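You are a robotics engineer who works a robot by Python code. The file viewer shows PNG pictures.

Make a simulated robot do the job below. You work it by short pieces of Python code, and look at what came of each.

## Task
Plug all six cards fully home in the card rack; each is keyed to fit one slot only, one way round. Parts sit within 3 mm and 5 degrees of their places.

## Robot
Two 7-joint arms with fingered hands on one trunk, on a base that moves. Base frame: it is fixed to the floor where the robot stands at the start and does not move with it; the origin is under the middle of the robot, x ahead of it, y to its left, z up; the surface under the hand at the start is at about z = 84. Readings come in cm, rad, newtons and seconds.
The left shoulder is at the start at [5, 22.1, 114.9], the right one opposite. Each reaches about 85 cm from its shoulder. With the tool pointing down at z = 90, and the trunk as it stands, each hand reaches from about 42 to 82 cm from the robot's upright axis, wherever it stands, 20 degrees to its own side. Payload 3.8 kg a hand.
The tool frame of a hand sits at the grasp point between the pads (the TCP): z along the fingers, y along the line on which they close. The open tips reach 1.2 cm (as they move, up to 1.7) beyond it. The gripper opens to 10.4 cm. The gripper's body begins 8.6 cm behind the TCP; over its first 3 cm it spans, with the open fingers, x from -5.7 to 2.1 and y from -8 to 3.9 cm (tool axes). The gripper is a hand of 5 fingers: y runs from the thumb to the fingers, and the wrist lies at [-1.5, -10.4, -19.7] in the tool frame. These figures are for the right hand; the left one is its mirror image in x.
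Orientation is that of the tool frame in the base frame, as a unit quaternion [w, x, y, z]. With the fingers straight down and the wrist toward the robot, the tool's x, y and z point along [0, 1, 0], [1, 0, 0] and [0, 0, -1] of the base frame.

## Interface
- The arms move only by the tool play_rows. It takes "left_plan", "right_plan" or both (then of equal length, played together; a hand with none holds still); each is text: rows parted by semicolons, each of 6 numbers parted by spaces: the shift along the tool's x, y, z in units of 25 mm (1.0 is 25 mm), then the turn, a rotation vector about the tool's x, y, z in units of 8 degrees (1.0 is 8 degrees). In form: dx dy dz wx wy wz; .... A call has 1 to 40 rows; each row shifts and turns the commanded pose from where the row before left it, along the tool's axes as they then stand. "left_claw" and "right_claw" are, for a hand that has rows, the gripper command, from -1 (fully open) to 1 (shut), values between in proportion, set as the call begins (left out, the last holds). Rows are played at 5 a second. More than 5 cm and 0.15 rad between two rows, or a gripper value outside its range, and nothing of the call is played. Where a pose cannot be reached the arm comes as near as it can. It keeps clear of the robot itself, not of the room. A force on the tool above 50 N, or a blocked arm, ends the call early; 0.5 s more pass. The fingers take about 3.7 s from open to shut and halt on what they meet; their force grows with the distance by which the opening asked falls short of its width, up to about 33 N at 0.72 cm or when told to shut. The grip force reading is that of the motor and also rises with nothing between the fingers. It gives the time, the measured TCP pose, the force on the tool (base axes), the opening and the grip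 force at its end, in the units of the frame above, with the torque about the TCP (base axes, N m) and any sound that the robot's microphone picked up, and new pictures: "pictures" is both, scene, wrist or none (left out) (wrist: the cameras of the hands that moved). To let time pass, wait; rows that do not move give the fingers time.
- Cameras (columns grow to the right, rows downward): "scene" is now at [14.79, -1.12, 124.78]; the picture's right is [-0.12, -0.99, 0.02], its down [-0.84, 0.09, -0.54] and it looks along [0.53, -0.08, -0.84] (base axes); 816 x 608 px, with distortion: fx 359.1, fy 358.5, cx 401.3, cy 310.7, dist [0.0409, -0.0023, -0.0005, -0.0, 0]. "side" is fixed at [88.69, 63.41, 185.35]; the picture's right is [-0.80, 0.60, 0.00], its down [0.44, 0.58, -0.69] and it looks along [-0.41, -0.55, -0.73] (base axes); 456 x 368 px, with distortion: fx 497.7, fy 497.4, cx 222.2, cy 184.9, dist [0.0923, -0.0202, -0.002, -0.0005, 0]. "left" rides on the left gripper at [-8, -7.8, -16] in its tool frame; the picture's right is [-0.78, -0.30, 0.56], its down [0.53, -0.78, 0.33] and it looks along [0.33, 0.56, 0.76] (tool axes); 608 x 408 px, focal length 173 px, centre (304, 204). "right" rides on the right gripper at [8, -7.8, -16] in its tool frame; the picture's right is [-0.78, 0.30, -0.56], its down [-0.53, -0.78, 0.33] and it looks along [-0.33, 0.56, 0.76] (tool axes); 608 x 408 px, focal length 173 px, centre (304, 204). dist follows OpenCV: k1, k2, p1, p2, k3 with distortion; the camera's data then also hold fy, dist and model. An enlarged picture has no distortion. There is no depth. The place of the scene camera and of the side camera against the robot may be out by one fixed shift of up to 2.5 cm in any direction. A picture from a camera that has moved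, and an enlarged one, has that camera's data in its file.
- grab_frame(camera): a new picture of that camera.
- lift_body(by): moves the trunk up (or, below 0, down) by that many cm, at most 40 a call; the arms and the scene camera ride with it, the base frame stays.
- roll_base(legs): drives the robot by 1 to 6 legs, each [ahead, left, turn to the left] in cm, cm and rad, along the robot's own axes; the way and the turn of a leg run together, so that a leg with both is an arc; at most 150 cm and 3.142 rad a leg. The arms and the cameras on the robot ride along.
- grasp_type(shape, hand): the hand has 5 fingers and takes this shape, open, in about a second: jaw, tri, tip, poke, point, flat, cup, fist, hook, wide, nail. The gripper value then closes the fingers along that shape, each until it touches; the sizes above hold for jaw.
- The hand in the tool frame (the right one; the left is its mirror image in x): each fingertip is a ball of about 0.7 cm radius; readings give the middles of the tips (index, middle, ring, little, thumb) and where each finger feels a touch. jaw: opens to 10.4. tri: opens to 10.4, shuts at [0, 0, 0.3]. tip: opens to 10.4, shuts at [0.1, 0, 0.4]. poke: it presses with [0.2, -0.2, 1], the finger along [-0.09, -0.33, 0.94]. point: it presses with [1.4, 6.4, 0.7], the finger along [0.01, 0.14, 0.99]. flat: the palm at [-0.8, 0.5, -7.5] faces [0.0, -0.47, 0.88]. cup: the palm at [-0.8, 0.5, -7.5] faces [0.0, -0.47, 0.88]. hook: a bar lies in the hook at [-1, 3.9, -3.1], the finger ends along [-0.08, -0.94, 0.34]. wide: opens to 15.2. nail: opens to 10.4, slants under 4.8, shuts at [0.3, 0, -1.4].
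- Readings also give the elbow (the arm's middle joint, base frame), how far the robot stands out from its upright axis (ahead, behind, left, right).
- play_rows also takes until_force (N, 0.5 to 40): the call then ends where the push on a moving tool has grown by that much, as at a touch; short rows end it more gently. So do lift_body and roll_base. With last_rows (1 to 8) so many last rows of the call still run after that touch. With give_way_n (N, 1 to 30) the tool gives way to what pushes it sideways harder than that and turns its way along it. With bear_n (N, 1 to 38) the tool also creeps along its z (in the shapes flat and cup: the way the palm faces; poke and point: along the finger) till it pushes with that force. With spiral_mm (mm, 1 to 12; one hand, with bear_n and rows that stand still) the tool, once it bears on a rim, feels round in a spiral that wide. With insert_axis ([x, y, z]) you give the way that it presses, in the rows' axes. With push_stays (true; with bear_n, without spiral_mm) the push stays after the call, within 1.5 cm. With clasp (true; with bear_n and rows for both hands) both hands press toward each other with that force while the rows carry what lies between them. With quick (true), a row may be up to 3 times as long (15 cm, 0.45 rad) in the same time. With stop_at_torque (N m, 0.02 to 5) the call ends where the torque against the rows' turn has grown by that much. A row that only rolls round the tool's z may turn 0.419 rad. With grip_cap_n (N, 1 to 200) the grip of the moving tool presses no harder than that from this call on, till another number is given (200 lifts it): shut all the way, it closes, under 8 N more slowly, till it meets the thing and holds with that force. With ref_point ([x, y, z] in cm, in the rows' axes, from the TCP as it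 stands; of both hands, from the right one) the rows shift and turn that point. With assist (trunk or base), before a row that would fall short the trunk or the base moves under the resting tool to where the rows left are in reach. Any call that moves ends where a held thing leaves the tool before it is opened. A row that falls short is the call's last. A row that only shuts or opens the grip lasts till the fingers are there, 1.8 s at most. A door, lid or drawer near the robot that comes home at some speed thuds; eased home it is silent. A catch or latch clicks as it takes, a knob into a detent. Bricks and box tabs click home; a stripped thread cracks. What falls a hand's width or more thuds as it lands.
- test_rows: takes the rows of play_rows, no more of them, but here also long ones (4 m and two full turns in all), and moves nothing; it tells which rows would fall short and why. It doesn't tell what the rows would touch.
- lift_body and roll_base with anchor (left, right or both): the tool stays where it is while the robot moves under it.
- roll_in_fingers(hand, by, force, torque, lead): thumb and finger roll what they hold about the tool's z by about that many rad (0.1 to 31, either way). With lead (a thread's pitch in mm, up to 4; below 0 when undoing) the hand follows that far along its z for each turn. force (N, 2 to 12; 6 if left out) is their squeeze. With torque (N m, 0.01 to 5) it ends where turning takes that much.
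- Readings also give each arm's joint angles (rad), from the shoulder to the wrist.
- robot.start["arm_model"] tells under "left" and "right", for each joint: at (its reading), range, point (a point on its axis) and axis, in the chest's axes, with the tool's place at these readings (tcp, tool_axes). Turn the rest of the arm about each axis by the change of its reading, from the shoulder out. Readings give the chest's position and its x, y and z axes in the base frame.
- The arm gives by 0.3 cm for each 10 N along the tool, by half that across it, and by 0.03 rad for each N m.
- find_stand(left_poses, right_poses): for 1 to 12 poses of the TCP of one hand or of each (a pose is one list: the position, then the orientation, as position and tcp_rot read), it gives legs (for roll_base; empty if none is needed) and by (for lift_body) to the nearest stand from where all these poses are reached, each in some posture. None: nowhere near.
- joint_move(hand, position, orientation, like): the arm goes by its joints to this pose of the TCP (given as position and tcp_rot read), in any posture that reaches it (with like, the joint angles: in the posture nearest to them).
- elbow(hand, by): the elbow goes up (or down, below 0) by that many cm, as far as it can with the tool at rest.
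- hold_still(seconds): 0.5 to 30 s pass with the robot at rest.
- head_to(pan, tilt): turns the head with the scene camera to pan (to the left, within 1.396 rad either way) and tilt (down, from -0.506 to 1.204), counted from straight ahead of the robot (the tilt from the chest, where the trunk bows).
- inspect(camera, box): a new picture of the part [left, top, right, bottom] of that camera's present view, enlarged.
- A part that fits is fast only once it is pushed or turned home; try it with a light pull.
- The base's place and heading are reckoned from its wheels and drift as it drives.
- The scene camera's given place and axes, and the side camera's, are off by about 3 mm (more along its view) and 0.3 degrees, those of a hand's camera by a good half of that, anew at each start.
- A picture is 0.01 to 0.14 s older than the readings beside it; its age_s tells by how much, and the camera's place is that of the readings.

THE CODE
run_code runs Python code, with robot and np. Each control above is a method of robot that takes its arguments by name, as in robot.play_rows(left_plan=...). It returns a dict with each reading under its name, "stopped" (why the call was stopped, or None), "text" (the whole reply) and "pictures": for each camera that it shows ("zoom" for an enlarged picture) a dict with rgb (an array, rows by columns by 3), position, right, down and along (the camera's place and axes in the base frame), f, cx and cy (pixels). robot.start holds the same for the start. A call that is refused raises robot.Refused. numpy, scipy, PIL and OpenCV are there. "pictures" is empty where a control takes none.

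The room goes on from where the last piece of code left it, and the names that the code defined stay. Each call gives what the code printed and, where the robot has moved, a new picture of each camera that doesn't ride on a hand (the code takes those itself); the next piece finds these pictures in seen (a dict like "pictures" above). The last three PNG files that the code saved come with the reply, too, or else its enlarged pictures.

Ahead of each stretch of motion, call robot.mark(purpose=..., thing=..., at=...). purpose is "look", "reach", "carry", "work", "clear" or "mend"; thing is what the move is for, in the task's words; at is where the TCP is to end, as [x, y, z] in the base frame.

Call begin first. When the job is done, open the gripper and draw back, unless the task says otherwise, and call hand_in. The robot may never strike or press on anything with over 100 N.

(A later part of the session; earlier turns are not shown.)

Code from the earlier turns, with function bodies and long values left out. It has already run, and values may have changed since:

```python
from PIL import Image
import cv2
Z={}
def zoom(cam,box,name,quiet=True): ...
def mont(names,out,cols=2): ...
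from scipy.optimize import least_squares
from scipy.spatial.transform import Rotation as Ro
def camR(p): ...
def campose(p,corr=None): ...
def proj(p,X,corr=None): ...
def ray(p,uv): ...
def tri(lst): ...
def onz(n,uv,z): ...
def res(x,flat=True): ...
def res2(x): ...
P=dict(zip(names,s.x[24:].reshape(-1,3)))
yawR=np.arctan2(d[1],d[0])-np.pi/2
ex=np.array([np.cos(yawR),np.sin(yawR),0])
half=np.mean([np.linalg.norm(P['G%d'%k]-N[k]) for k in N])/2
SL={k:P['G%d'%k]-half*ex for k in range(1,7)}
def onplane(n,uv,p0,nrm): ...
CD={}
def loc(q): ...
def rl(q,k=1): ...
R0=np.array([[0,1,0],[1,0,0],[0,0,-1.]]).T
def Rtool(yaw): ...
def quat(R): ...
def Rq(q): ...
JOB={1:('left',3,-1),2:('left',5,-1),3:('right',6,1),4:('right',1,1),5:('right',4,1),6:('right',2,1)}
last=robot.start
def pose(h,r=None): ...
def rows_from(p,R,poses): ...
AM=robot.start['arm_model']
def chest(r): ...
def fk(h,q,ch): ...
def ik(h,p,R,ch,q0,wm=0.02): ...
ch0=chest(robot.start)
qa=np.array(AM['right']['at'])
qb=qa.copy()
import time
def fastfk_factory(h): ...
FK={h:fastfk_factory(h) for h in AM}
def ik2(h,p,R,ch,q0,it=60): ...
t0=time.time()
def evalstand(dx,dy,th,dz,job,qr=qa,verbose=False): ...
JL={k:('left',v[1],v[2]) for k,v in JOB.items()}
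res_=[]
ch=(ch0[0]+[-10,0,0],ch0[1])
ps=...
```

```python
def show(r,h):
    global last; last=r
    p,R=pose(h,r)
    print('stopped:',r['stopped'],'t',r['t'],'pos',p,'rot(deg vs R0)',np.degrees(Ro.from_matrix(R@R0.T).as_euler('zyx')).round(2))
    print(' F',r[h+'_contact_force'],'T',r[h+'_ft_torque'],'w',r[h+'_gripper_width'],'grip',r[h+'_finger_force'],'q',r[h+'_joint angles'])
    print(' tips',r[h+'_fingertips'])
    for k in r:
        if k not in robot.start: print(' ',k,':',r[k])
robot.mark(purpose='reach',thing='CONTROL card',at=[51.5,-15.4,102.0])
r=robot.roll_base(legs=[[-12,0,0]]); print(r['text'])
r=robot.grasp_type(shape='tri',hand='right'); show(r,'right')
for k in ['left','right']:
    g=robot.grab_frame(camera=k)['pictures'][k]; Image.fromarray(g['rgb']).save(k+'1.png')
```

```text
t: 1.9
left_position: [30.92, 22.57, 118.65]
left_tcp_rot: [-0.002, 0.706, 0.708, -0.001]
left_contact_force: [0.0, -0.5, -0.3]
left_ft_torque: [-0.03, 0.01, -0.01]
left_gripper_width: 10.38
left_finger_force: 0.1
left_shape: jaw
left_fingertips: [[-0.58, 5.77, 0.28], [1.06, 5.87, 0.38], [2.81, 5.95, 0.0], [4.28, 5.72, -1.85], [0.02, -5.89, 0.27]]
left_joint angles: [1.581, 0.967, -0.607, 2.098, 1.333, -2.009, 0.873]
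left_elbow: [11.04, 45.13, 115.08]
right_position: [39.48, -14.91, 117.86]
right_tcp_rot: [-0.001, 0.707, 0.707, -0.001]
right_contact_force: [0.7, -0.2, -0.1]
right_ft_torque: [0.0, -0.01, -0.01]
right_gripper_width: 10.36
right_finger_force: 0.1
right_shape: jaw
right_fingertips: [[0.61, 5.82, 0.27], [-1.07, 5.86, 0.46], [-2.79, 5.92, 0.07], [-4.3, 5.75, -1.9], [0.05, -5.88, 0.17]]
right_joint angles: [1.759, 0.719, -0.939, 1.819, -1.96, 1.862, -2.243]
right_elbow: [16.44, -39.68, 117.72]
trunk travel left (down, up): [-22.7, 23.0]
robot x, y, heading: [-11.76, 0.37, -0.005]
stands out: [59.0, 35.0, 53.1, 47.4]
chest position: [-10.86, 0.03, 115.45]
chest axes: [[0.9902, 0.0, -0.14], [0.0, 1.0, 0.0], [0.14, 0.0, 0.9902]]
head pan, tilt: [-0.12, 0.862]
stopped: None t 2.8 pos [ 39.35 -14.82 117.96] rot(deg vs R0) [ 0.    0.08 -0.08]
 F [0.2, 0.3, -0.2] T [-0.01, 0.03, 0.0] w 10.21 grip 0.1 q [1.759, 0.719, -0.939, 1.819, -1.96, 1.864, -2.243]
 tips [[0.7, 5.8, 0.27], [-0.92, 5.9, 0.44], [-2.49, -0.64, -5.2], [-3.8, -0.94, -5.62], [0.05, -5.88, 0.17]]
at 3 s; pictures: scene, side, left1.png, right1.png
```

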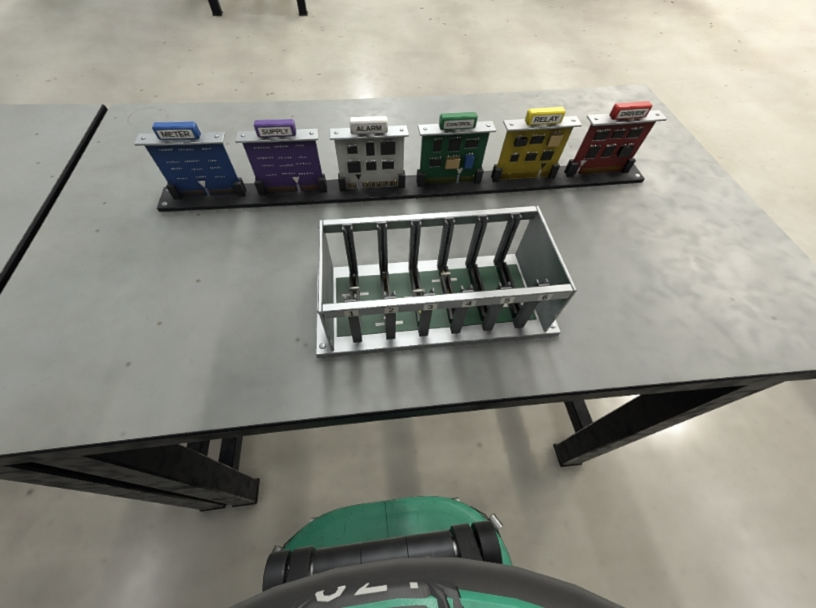

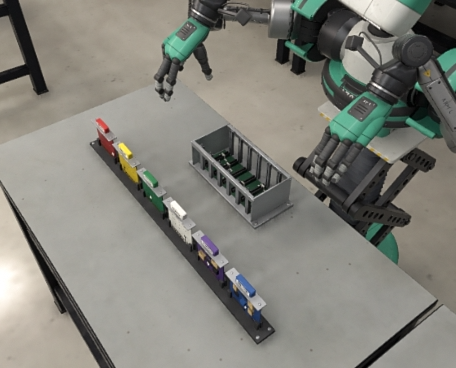

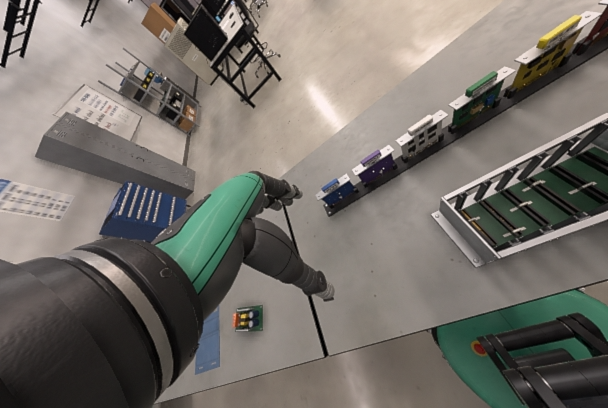

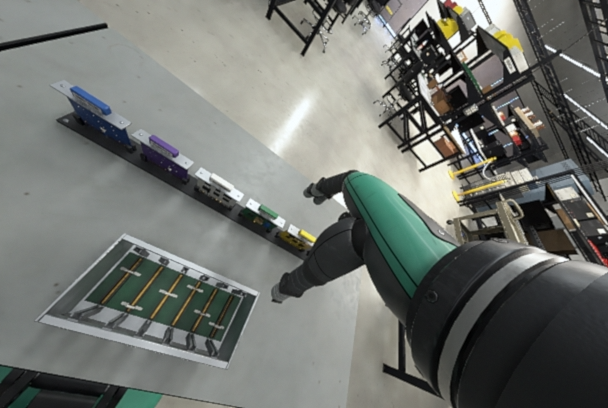

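```python
for k in range(1,7): P['N%d'%k]=SL[k]-half*ex
def fullproj(cam,X):
    g=robot.grab_frame(camera=cam)['pictures'][cam]; g['cam']=cam
    uv=np.atleast_2d(proj(g,X))
    if 'dist' in g:
        xy=(uv-[g['cx'],g['cy']])/g['f']; r2=(xy**2).sum(1,keepdims=True); uv=xy*(1+g['dist'][0]*r2+g['dist'][1]*r2**2)*g['f']+[g['cx'],g['cy']]
    return uv,g
def zoomat(cam,X,name,mag=6):
    uv,g=fullproj(cam,X); uv=uv.mean(0); H,W=g['rgb'].shape[:2]
    w,h=int(round(W/mag)),int(round(H/mag))
    l=int(np.clip(round(uv[0]-w/2),0,W-w)); t=int(np.clip(round(uv[1]-h/2),0,H-h))
    r=robot.inspect(camera=cam,box=[l,t,l+w,t+h]); p=r['pictures']['zoom']; p['cam']=cam; p['read']=last; Z[name]=p
    return p
def over(name,pts=None,lines=()):
    p=Z[name]; im=p['rgb'].copy()
    for k,X in (P if pts is None else pts).items():
        u=proj(p,X)-0.5
        if 0<=u[0]<im.shape[1] and 0<=u[1]<im.shape[0]:
            cv2.circle(im,tuple(int(round(a*16)) for a in u),24,(255,0,0),-1,cv2.LINE_AA,4)
    for a,b in lines:
        u=proj(p,a)-0.5;v=proj(p,b)-0.5
        cv2.line(im,tuple(int(round(c*16)) for c in u),tuple(int(round(c*16)) for c in v),(0,255,255),1,cv2.LINE_AA,4)
    return im
def montim(ims,out,cols=2):
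    h=max(i.shape[0] for i in ims);w=max(i.shape[1] for i in ims)
    rows=(len(ims)+cols-1)//cols
    M=np.zeros((rows*h,min(cols,len(ims))*w,3),np.uint8)
    for i,im in enumerate(ims):
        M[(i//cols)*h:(i//cols)*h+im.shape[0],(i%cols)*w:(i%cols)*w+im.shape[1]]=im
    Image.fromarray(M).save(out)
zoomat('right',[P['G1'],P['N2']],'r2_a',4.5);zoomat('right',[P['G5'],P['N5']],'r2_b',4.5);zoomat('right',[P['1L'],P['2R']],'r2_c',4);zoomat('right',[P['3L'],P['5L']],'r2_d',5)
zoomat('left',[P['G1'],P['N1'],P['RS']],'l2_a',4.5);zoomat('left',[P['G4']],'l2_b',4.5);zoomat('left',[P['1L'],P['3L']],'l2_c',5);zoomat('left',[P['4L'],P['5R']],'l2_d',3.5)
zoomat('scene',[SL[2]],'s2_a',5.5);zoomat('scene',[SL[5]],'s2_b',5.5);zoomat('scene',[P['1R']],'s2_c',4);zoomat('scene',[P['5R']],'s2_d',4)
for c in 'rls': montim([over(c+'2_'+a) for a in 'abcd'],'m%s.png'%c)
```

```text
at 3 s; pictures: mr.png, ml.png, ms.png
```

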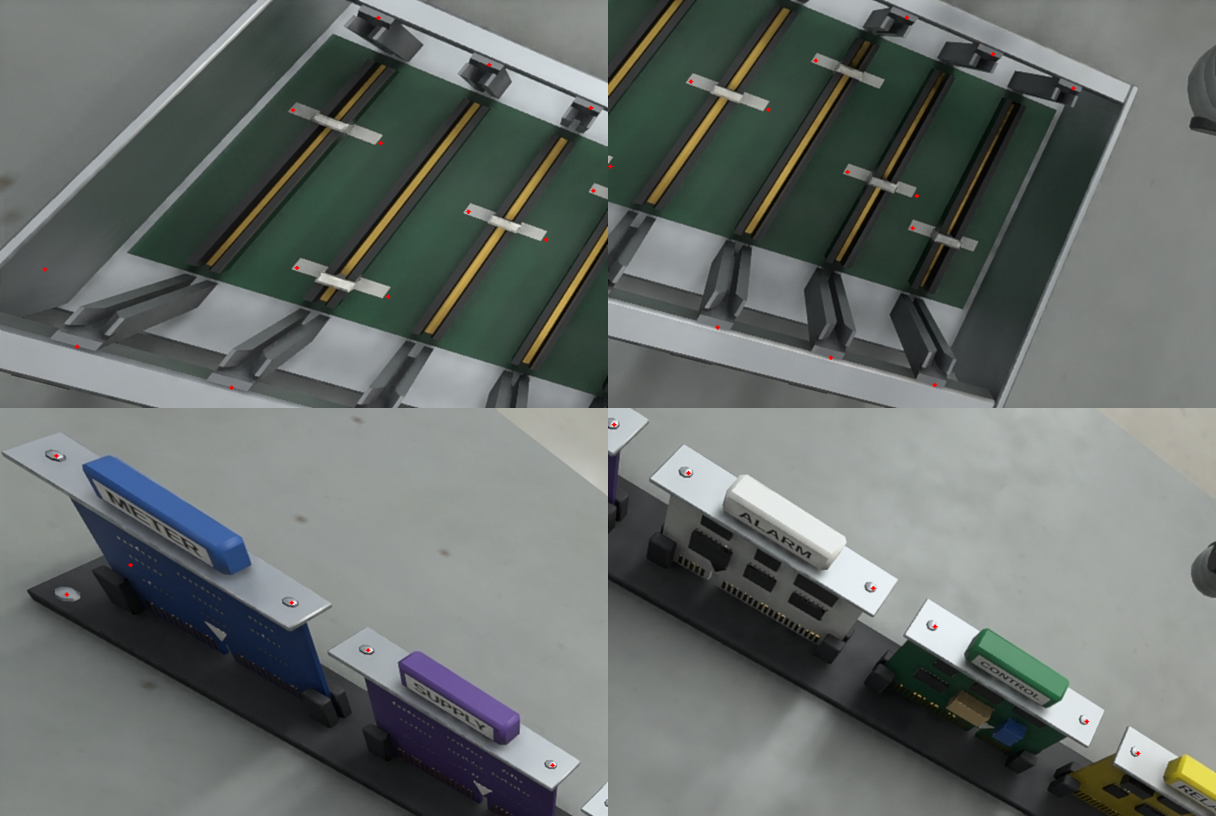

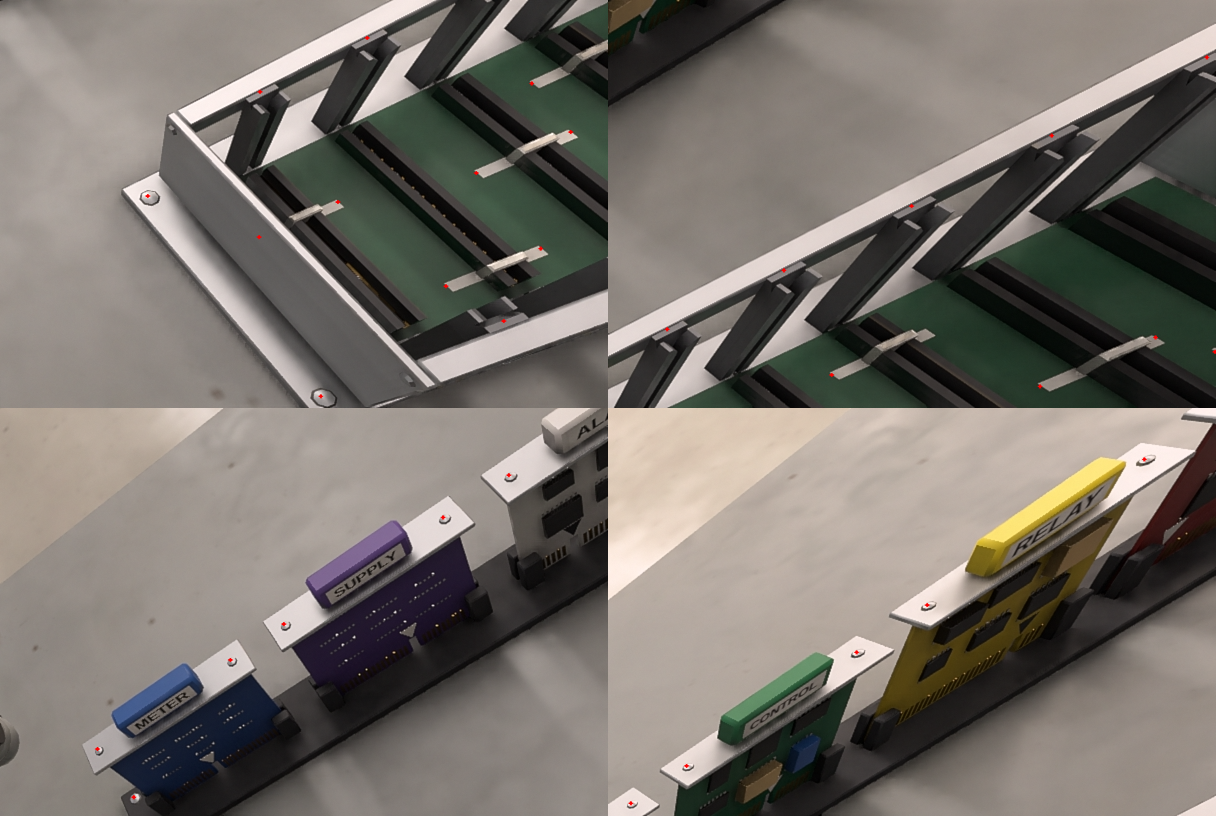

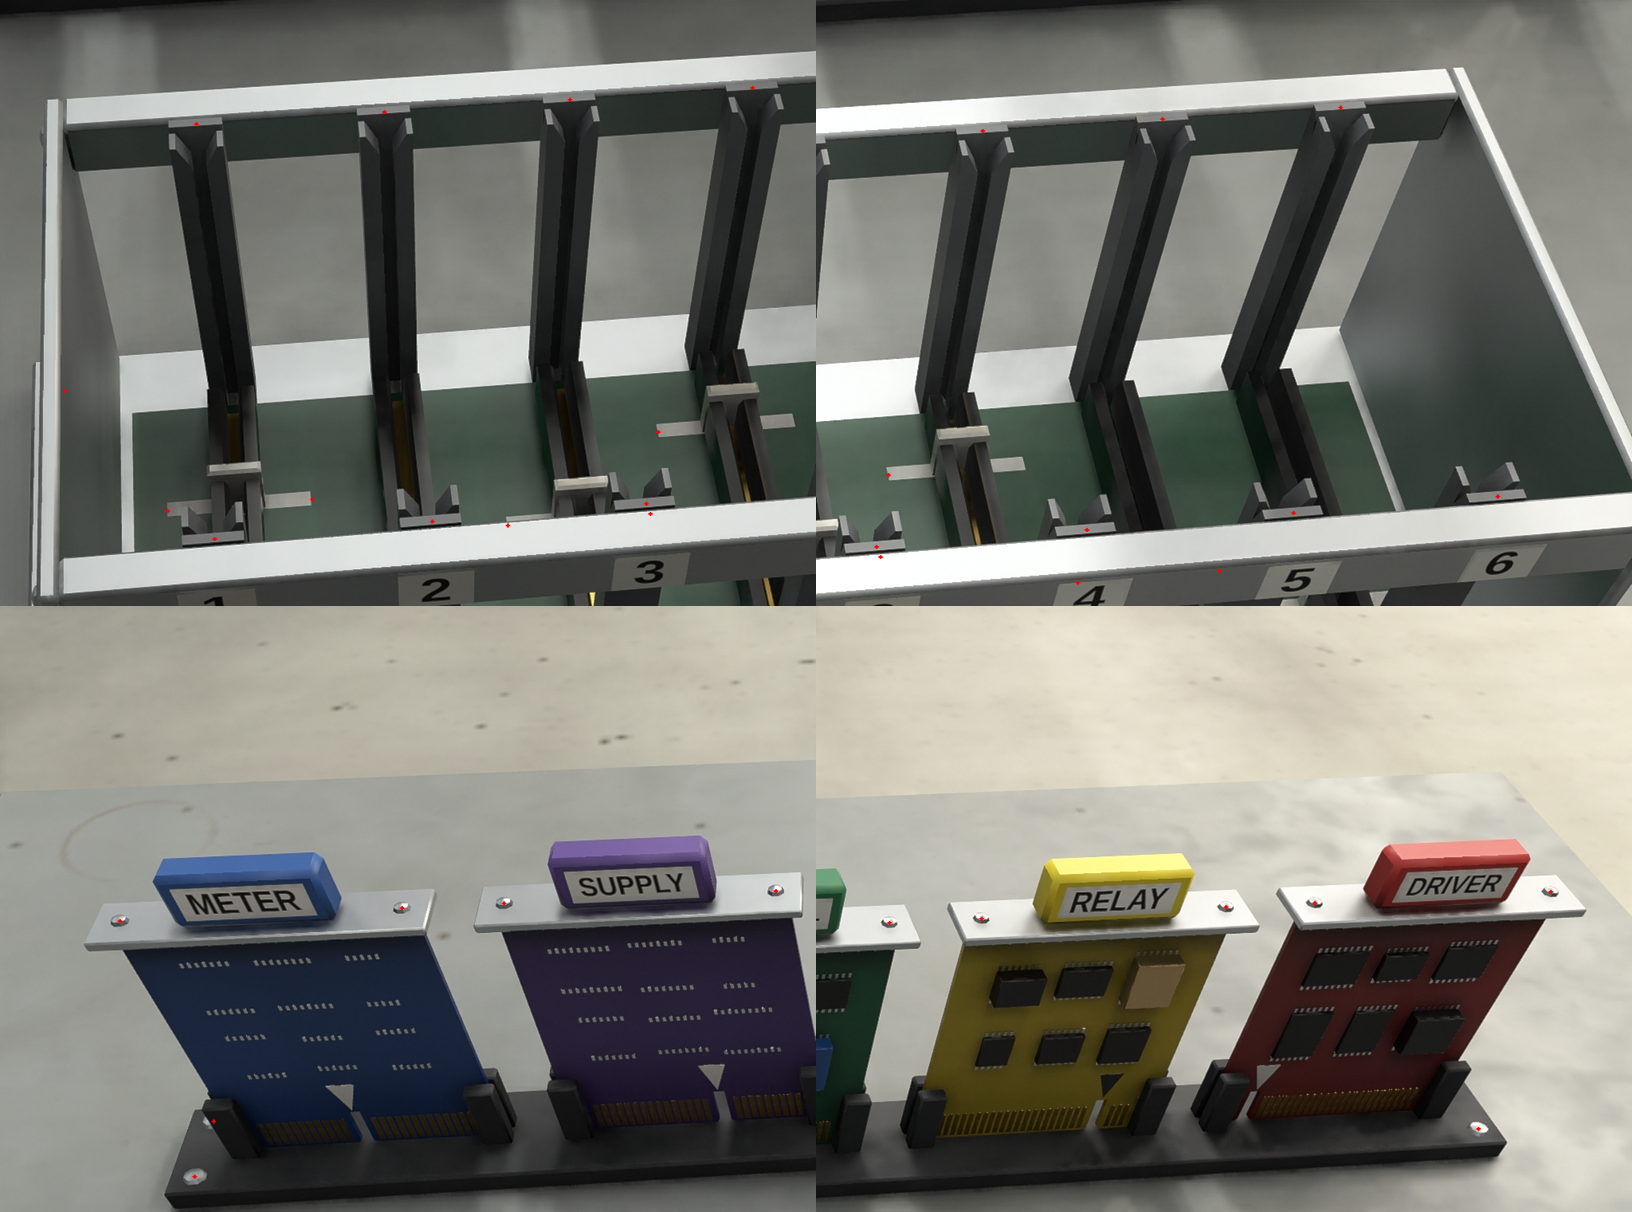

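```python
c=CD[4][0]; pe=[float(c[0]),float(c[1]),101.0]
q,e,mg=ik2('right',pe,Rtool(yawR),chest(last),qb); print(q,e)
robot.mark(purpose='reach',thing='CONTROL card',at=[pe[0],pe[1],95.6])
try:
    r=robot.joint_move(hand='right',position=pe,orientation=[float(a) for a in quat(Rtool(yawR))],like=[float(a) for a in q]); show(r,'right')
except robot.Refused as ex_: print('refused',ex_)
```

```text
[ 1.596  0.685 -1.252  1.544  0.997 -1.373  0.832] 2.109357077908537e-14
stopped: None t 7.5 pos [ 51.54 -15.28 100.86] rot(deg vs R0) [-0.65  0.32  0.  ]
 F [-0.4, -0.2, -0.8] T [0.01, 0.05, 0.02] w 10.21 grip 0.1 q [1.576, 0.679, -1.223, 1.541, 0.984, -1.389, 0.824]
 tips [[0.7, 5.8, 0.27], [-0.92, 5.9, 0.44], [-2.47, -0.75, -5.5], [-3.63, -0.81, -6.05], [-0.04, -5.96, 0.17]]
at 8 s; pictures: scene, side
```

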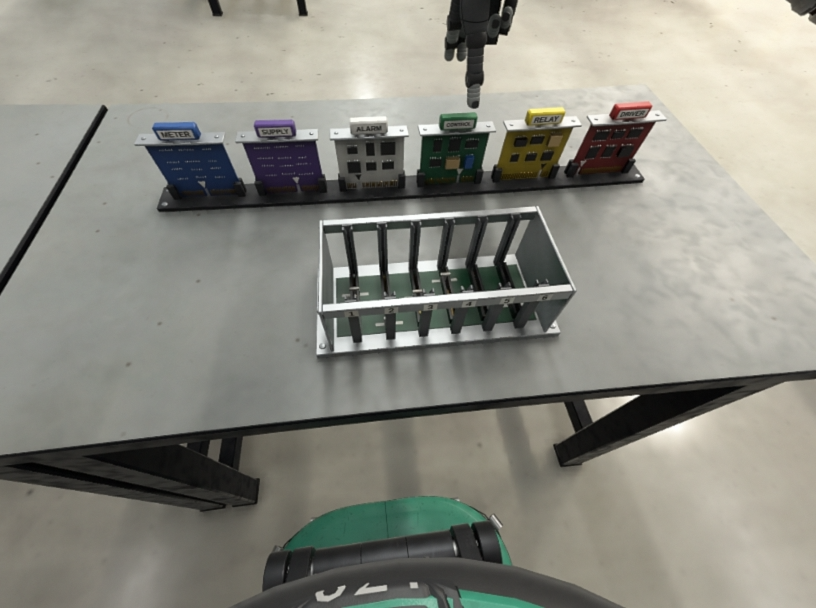

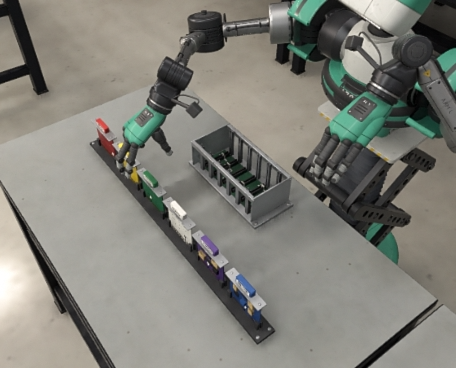

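```python
CMD={'right':(np.array(pe),Rtool(yawR))}
zoomat('right',[P['4L'],P['4R']],'r3_a',4);zoomat('right',[P['3L'],P['3R']],'r3_b',3.5);zoomat('right',[P['5R'],P['6R']],'r3_c',5);zoomat('right',[P['G6']],'r3_d',4)
montim([over('r3_'+a) for a in 'abcd'],'m.png')
for k in (3,4,5,6):
    h,sl,sg=JOB[k]
    p,R=pose(h); c=CD[k][0]; Ra=Rtool(yawR); Rb=Rtool(yawR+sg*np.pi/2)
    ps=[([c[0],c[1],102],Ra),([c[0],c[1],95.4],Ra),([c[0],c[1],101],Ra),([(c[0]+SL[sl][0])/2,(c[1]+SL[sl][1])/2,107.5],Rtool(yawR+sg*np.pi/4)),([*SL[sl][:2],107],Rb),([*SL[sl][:2],101],Rb),([*SL[sl][:2],95],Rb)]
    print(k,robot.test_rows(**{h+'_plan':rows_from(p,R,ps)})['text'].split('\n')[0])
```

```text
3 every row is in reach
4 every row is in reach
5 every row is in reach
6 every row is in reach
at 8 s; pictures: scene, side, m.png
```

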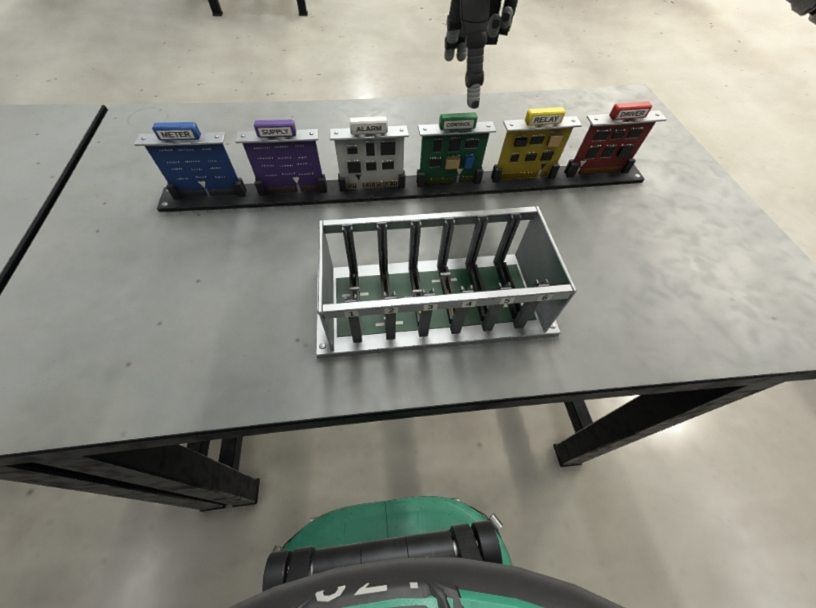

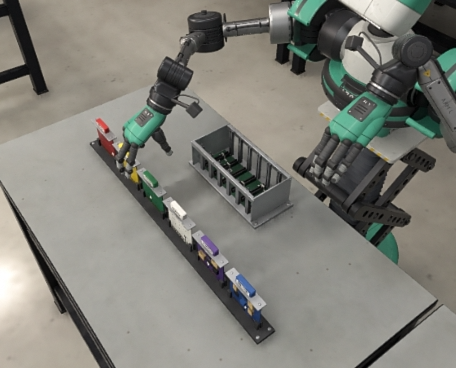

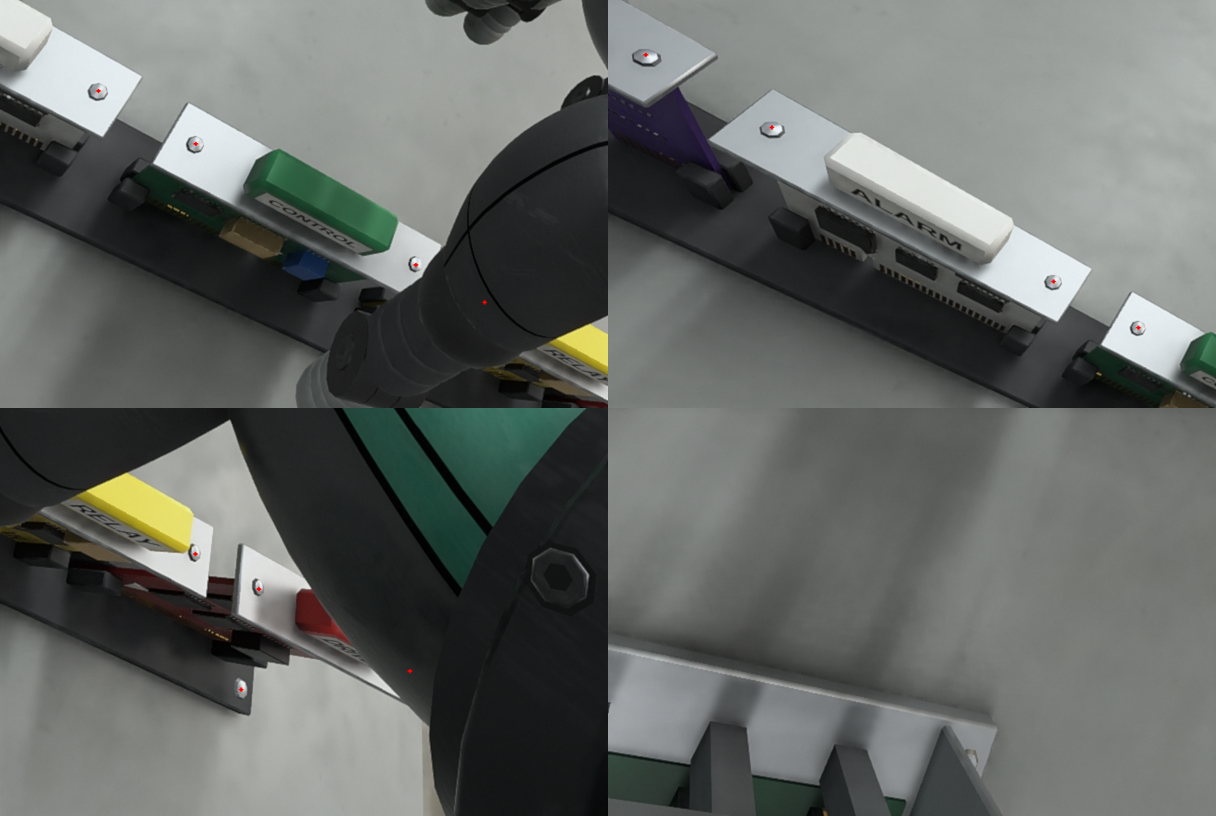

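```python
def claw(w): return float(1-2*w/10.4)
def ease(n): 
    t=np.arange(1,n+1)/n; return t*t*(3-2*t)
def line(h,p2,R2=None,n=8,smooth=True):
    p,R=CMD[h]; R2=R if R2 is None else R2; w=Ro.from_matrix(R.T@R2).as_rotvec()
    return [(p+(np.array(p2)-p)*t,R@Ro.from_rotvec(w*t).as_matrix()) for t in (ease(n) if smooth else np.arange(1,n+1)/n)]
def play(paths,claws=None,**kw):
    a={}
    for h,ps in paths.items(): a[h+'_plan']=rows_from(*CMD[h],ps)
    for h,cv in (claws or {}).items(): a[h+'_claw']=cv
    r=robot.play_rows(**a,**kw)
    for h,ps in paths.items():
        show(r,h)
        CMD[h]=(np.array(ps[-1][0],float),ps[-1][1]) if not r['stopped'] else pose(h,r)
        print(' meas-cmd',pose(h,r)[0]-ps[-1][0],np.degrees(Ro.from_matrix(pose(h,r)[1]@ps[-1][1].T).as_rotvec()))
    return r
c=CD[4][0]
r=play({'right':line('right',[c[0],c[1],95.75],n=12)},{'right':claw(3.2)})
zoomat('right',[P['4L'],P['4R']],'a',3);zoomat('scene',[CD[4][0]],'b',6);zoomat('left',[CD[4][0]],'c',5);zoomat('side',[CD[4][0]],'d',6)
montim([over(a) for a in 'abcd'],'m.png')
```

```text
stopped: None t 11.4 pos [ 51.49 -15.45  95.66] rot(deg vs R0) [-0.49  0.24 -0.08]
 F [0.4, 0.0, 0.1] T [0.01, 0.02, 0.0] w 3.17 grip 0.1 q [1.485, 0.693, -1.25, 1.562, 0.915, -1.309, 0.857]
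 tips [[0.88, 2.34, 0.46], [-0.94, 2.26, 0.4], [-2.47, -0.75, -5.5], [-3.68, -0.87, -6.23], [0.06, -2.45, 0.32]]
  right joints allow a turn about the tool's z of : [1.745, -1.745]
 meas-cmd [ 0.035 -0.015 -0.09 ] [-0.08   0.244  0.084]
at 11 s; pictures: scene, side, m.png
```

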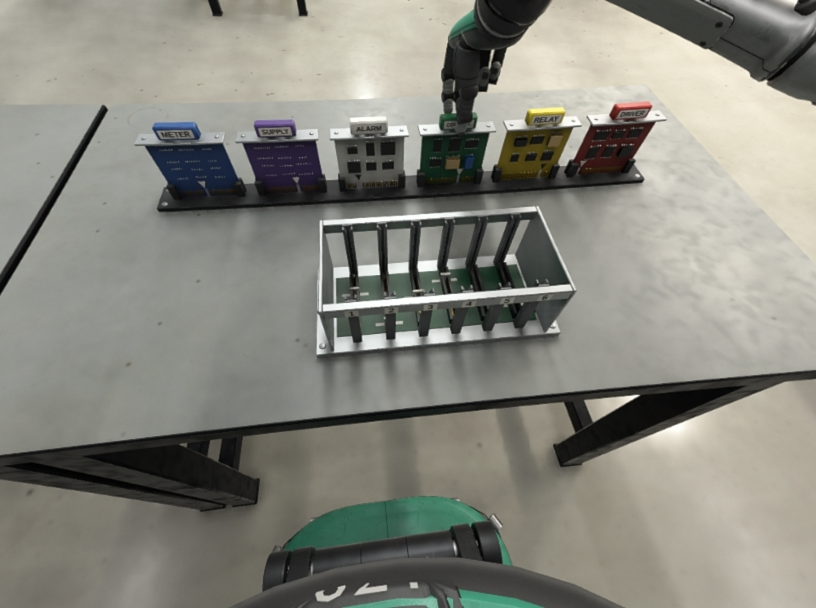

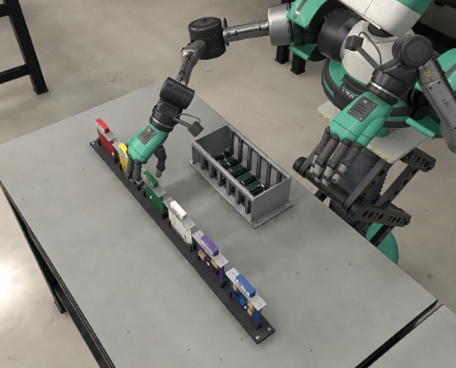

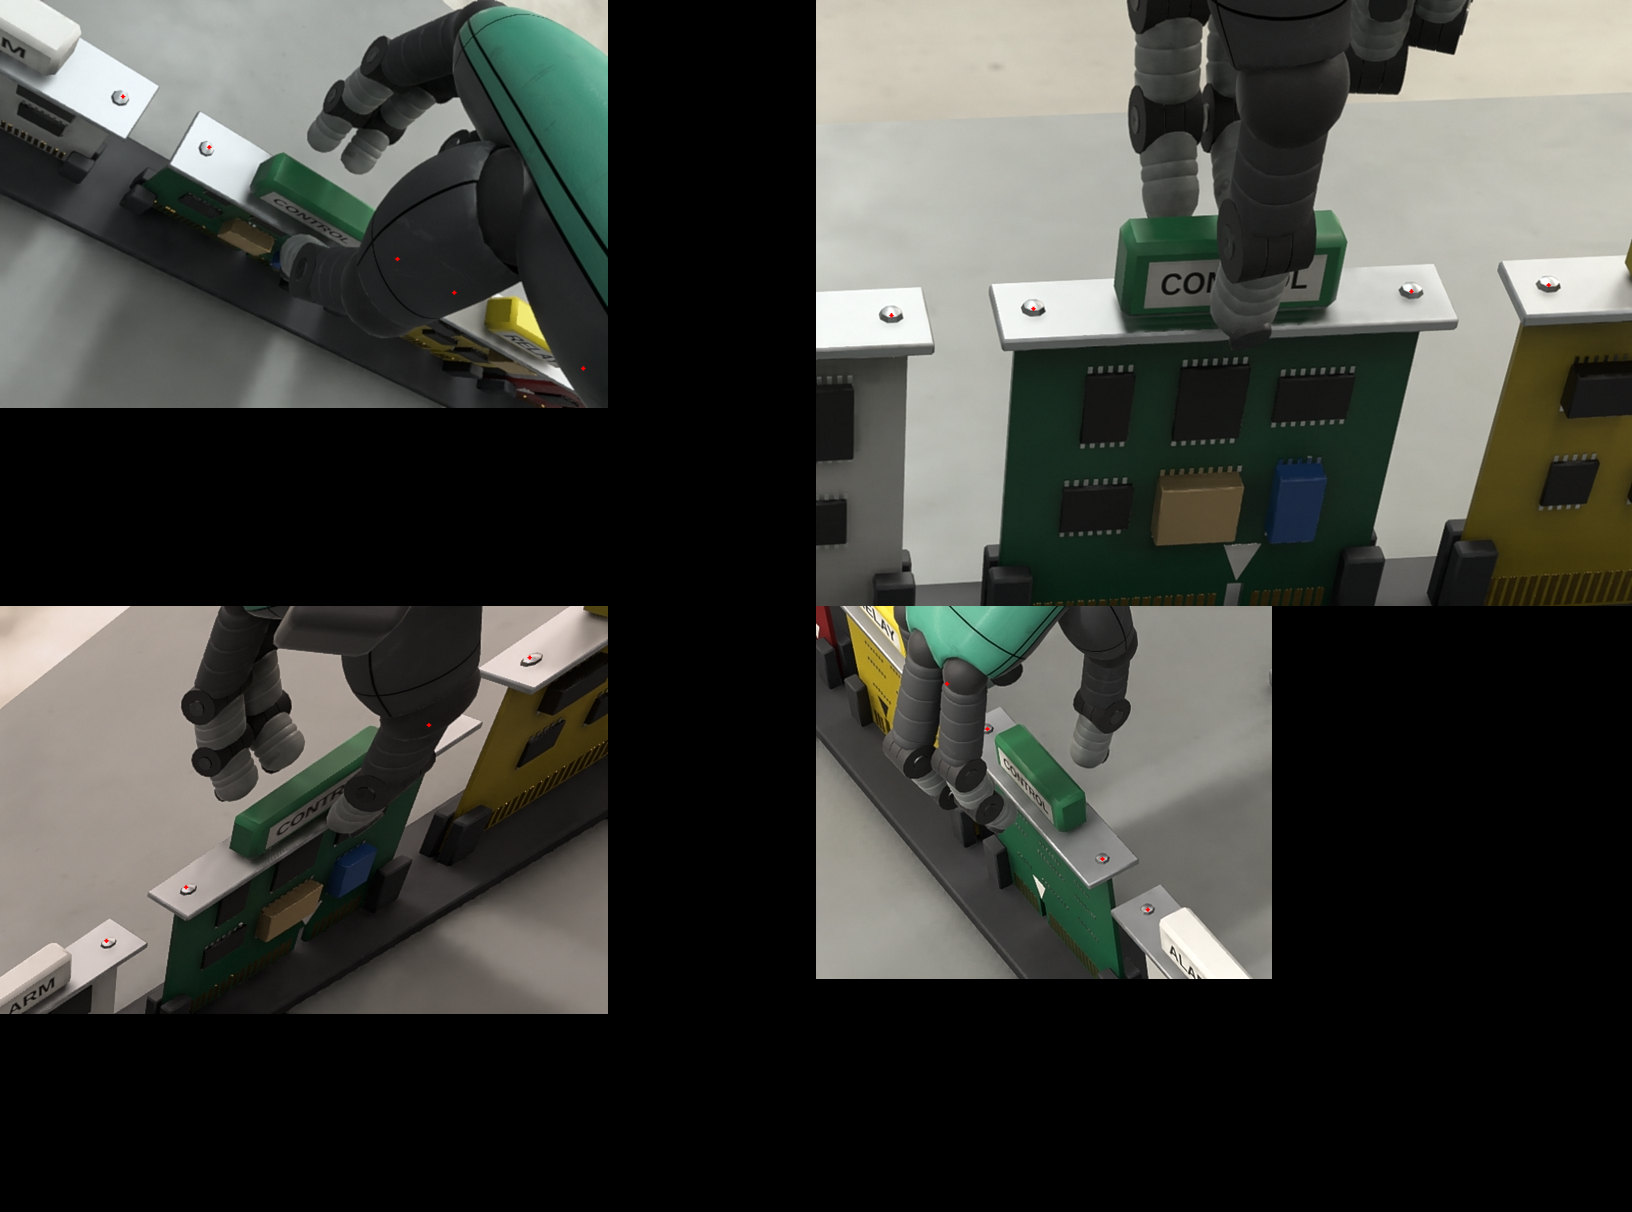

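```python
r=play({'right':line('right',[c[0]+0.02,c[1],95.62],n=2)+[(np.array([c[0]+0.02,c[1],95.62]),CMD['right'][1])]*4},{'right':1.0})
zoomat('right',[P['4L'],P['4R']],'a',3);zoomat('scene',[CD[4][0]-[0,0,3]],'b',5);zoomat('left',[CD[4][0]],'c',5);zoomat('side',[CD[4][0]],'d',6)
montim([over(a) for a in 'abcd'],'m.png')
```

```text
stopped: None t 14.2 pos [ 51.48 -15.47  95.71] rot(deg vs R0) [-0.65  0.08 -0.24]
 F [-0.9, 1.5, 0.8] T [0.04, 0.01, -0.04] w 0.66 grip 33.4 q [1.484, 0.695, -1.25, 1.56, 0.915, -1.307, 0.857]
 tips [[0.96, 1.02, 0.38], [-1.18, 1.2, 0.24], [-2.45, -0.43, -6.53], [-3.73, -0.65, -7.07], [-0.01, -1.08, 0.34]]
  left_mean force : [-0.27, -0.01, -0.08]
  right_mean force : [-1.34, 0.45, 0.77]
  right_touch : [[1.02, 0.71, 0.35], [-1.09, 0.77, 0.29], None, None, [0.03, -0.71, 0.33]]
  right joints allow a turn about the tool's z of : [1.745, -1.745]
 meas-cmd [ 0.005 -0.035  0.09 ] [-0.243  0.082 -0.078]
at 14 s; pictures: scene, side, m.png
```

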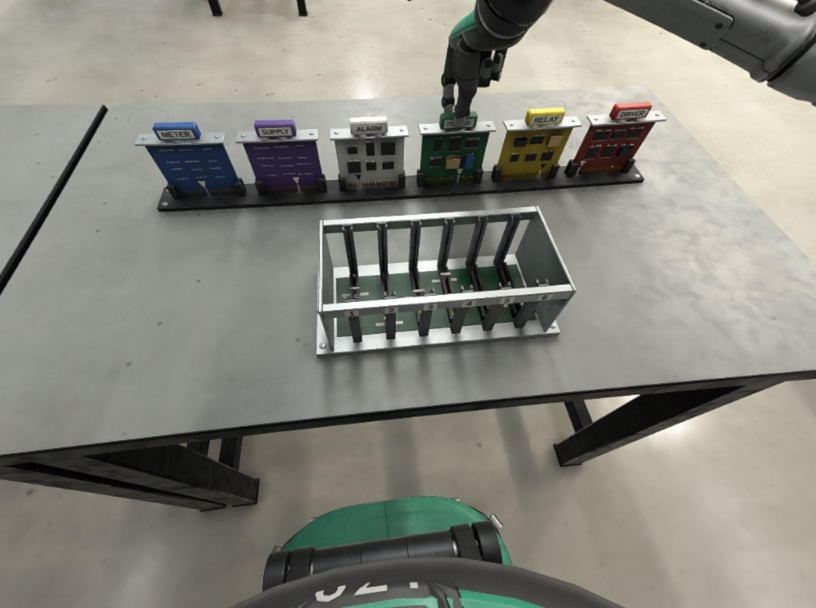

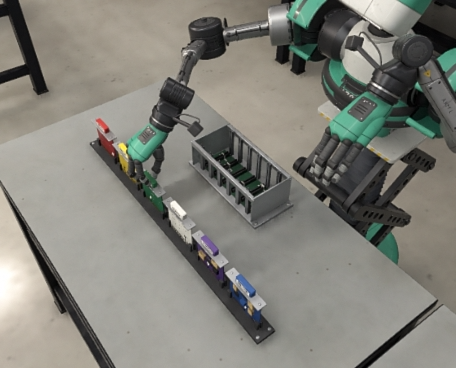

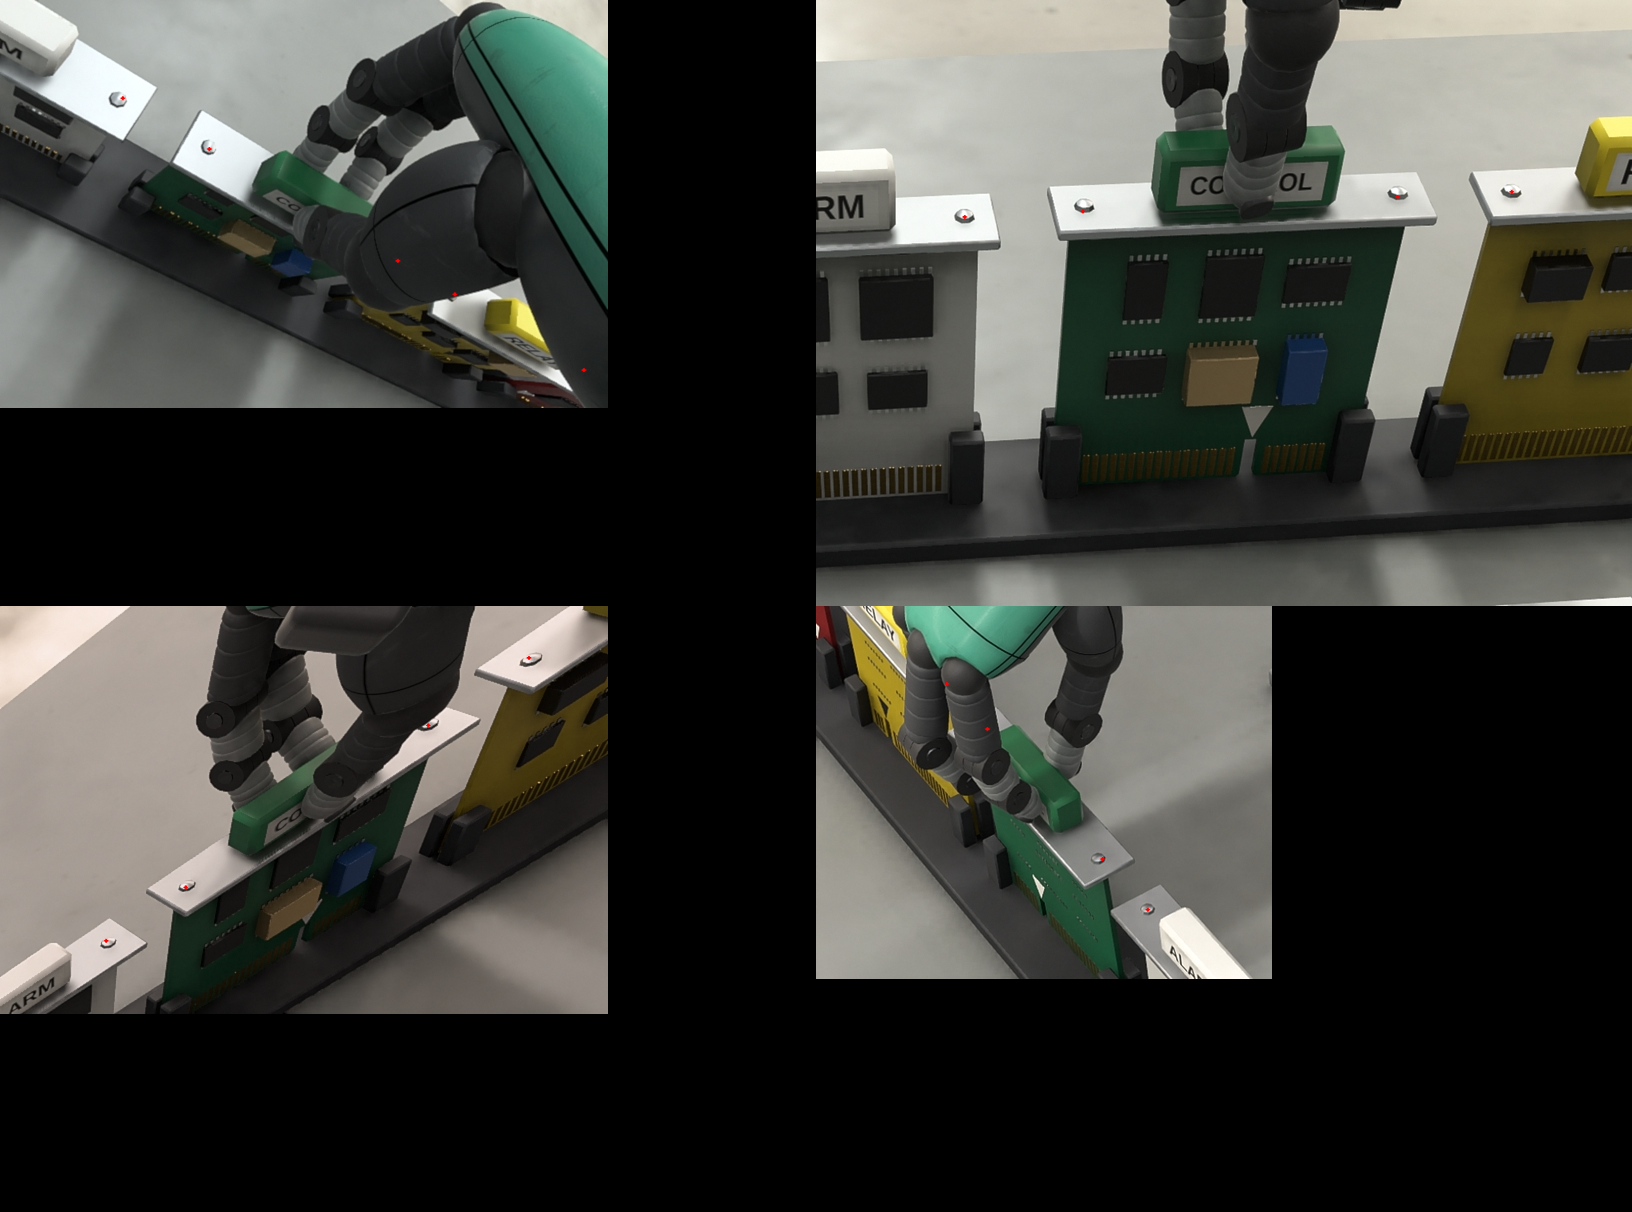

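```python
def ss(t,a,b):
    u=np.clip((t-a)/(b-a),0,1); return u*u*(3-2*u)
def carry_path(h,pend,Rend,N=24,ztop=107.8):
    p,R=CMD[h]; w=Ro.from_matrix(R.T@Rend).as_rotvec(); out=[]
    for t in np.arange(1,N+1)/N:
        xy=p[:2]+(np.array(pend[:2])-p[:2])*ss(t,0.25,0.98)
        z=p[2]+(ztop-p[2])*ss(t,0,0.42)+(pend[2]-ztop)*ss(t,0.75,1)
        out.append((np.r_[xy,z],R@Ro.from_rotvec(w*ss(t,0.24,0.96)).as_matrix()))
    return out
robot.mark(purpose='carry',thing='CONTROL card',at=[float(SL[1][0]),float(SL[1][1]),96.0])
r=play({'right':carry_path('right',[SL[1][0],SL[1][1],105.7],Rtool(yawR+np.pi/2))})
def lookslot(h,sl):
    o='left' if h=='right' else 'right'
    zoomat(h,[SL[sl]+[0,0,1]],'a',3.5);zoomat('scene',[SL[sl]+[0,0,1.5]],'b',6);zoomat(o,[SL[sl]+[0,0,3]],'c',3);zoomat('scene',[SL[sl]+[0,0,8]],'d',4)
    montim([over(a) for a in 'abcd'],'m.png')
lookslot('right',1)
```

```text
stopped: None t 19.3 pos [ 28.65   1.06 105.65] rot(deg vs R0) [89.43 -0.12  0.23]
 F [0.4, 0.6, -0.2] T [0.01, 0.02, 0.01] w 0.77 grip 33.4 q [1.496, 0.607, -1.028, 1.925, 1.723, -1.398, -0.271]
 tips [[0.66, 1.17, 0.43], [-1.18, 1.2, 0.24], [-2.49, -0.39, -6.68], [-3.73, -0.65, -7.07], [-0.21, -1.13, 0.21]]
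  right_touch : [[0.7, 0.8, 0.44], [-1.11, 0.82, 0.29], None, None, [-0.3, -0.61, 0.36]]
  right joints allow a turn about the tool's z of : [3.665, -2.618]
 meas-cmd [ 0.037 -0.031 -0.05 ] [ 0.229 -0.116 -0.002]
at 19 s; pictures: scene, side, m.png
```

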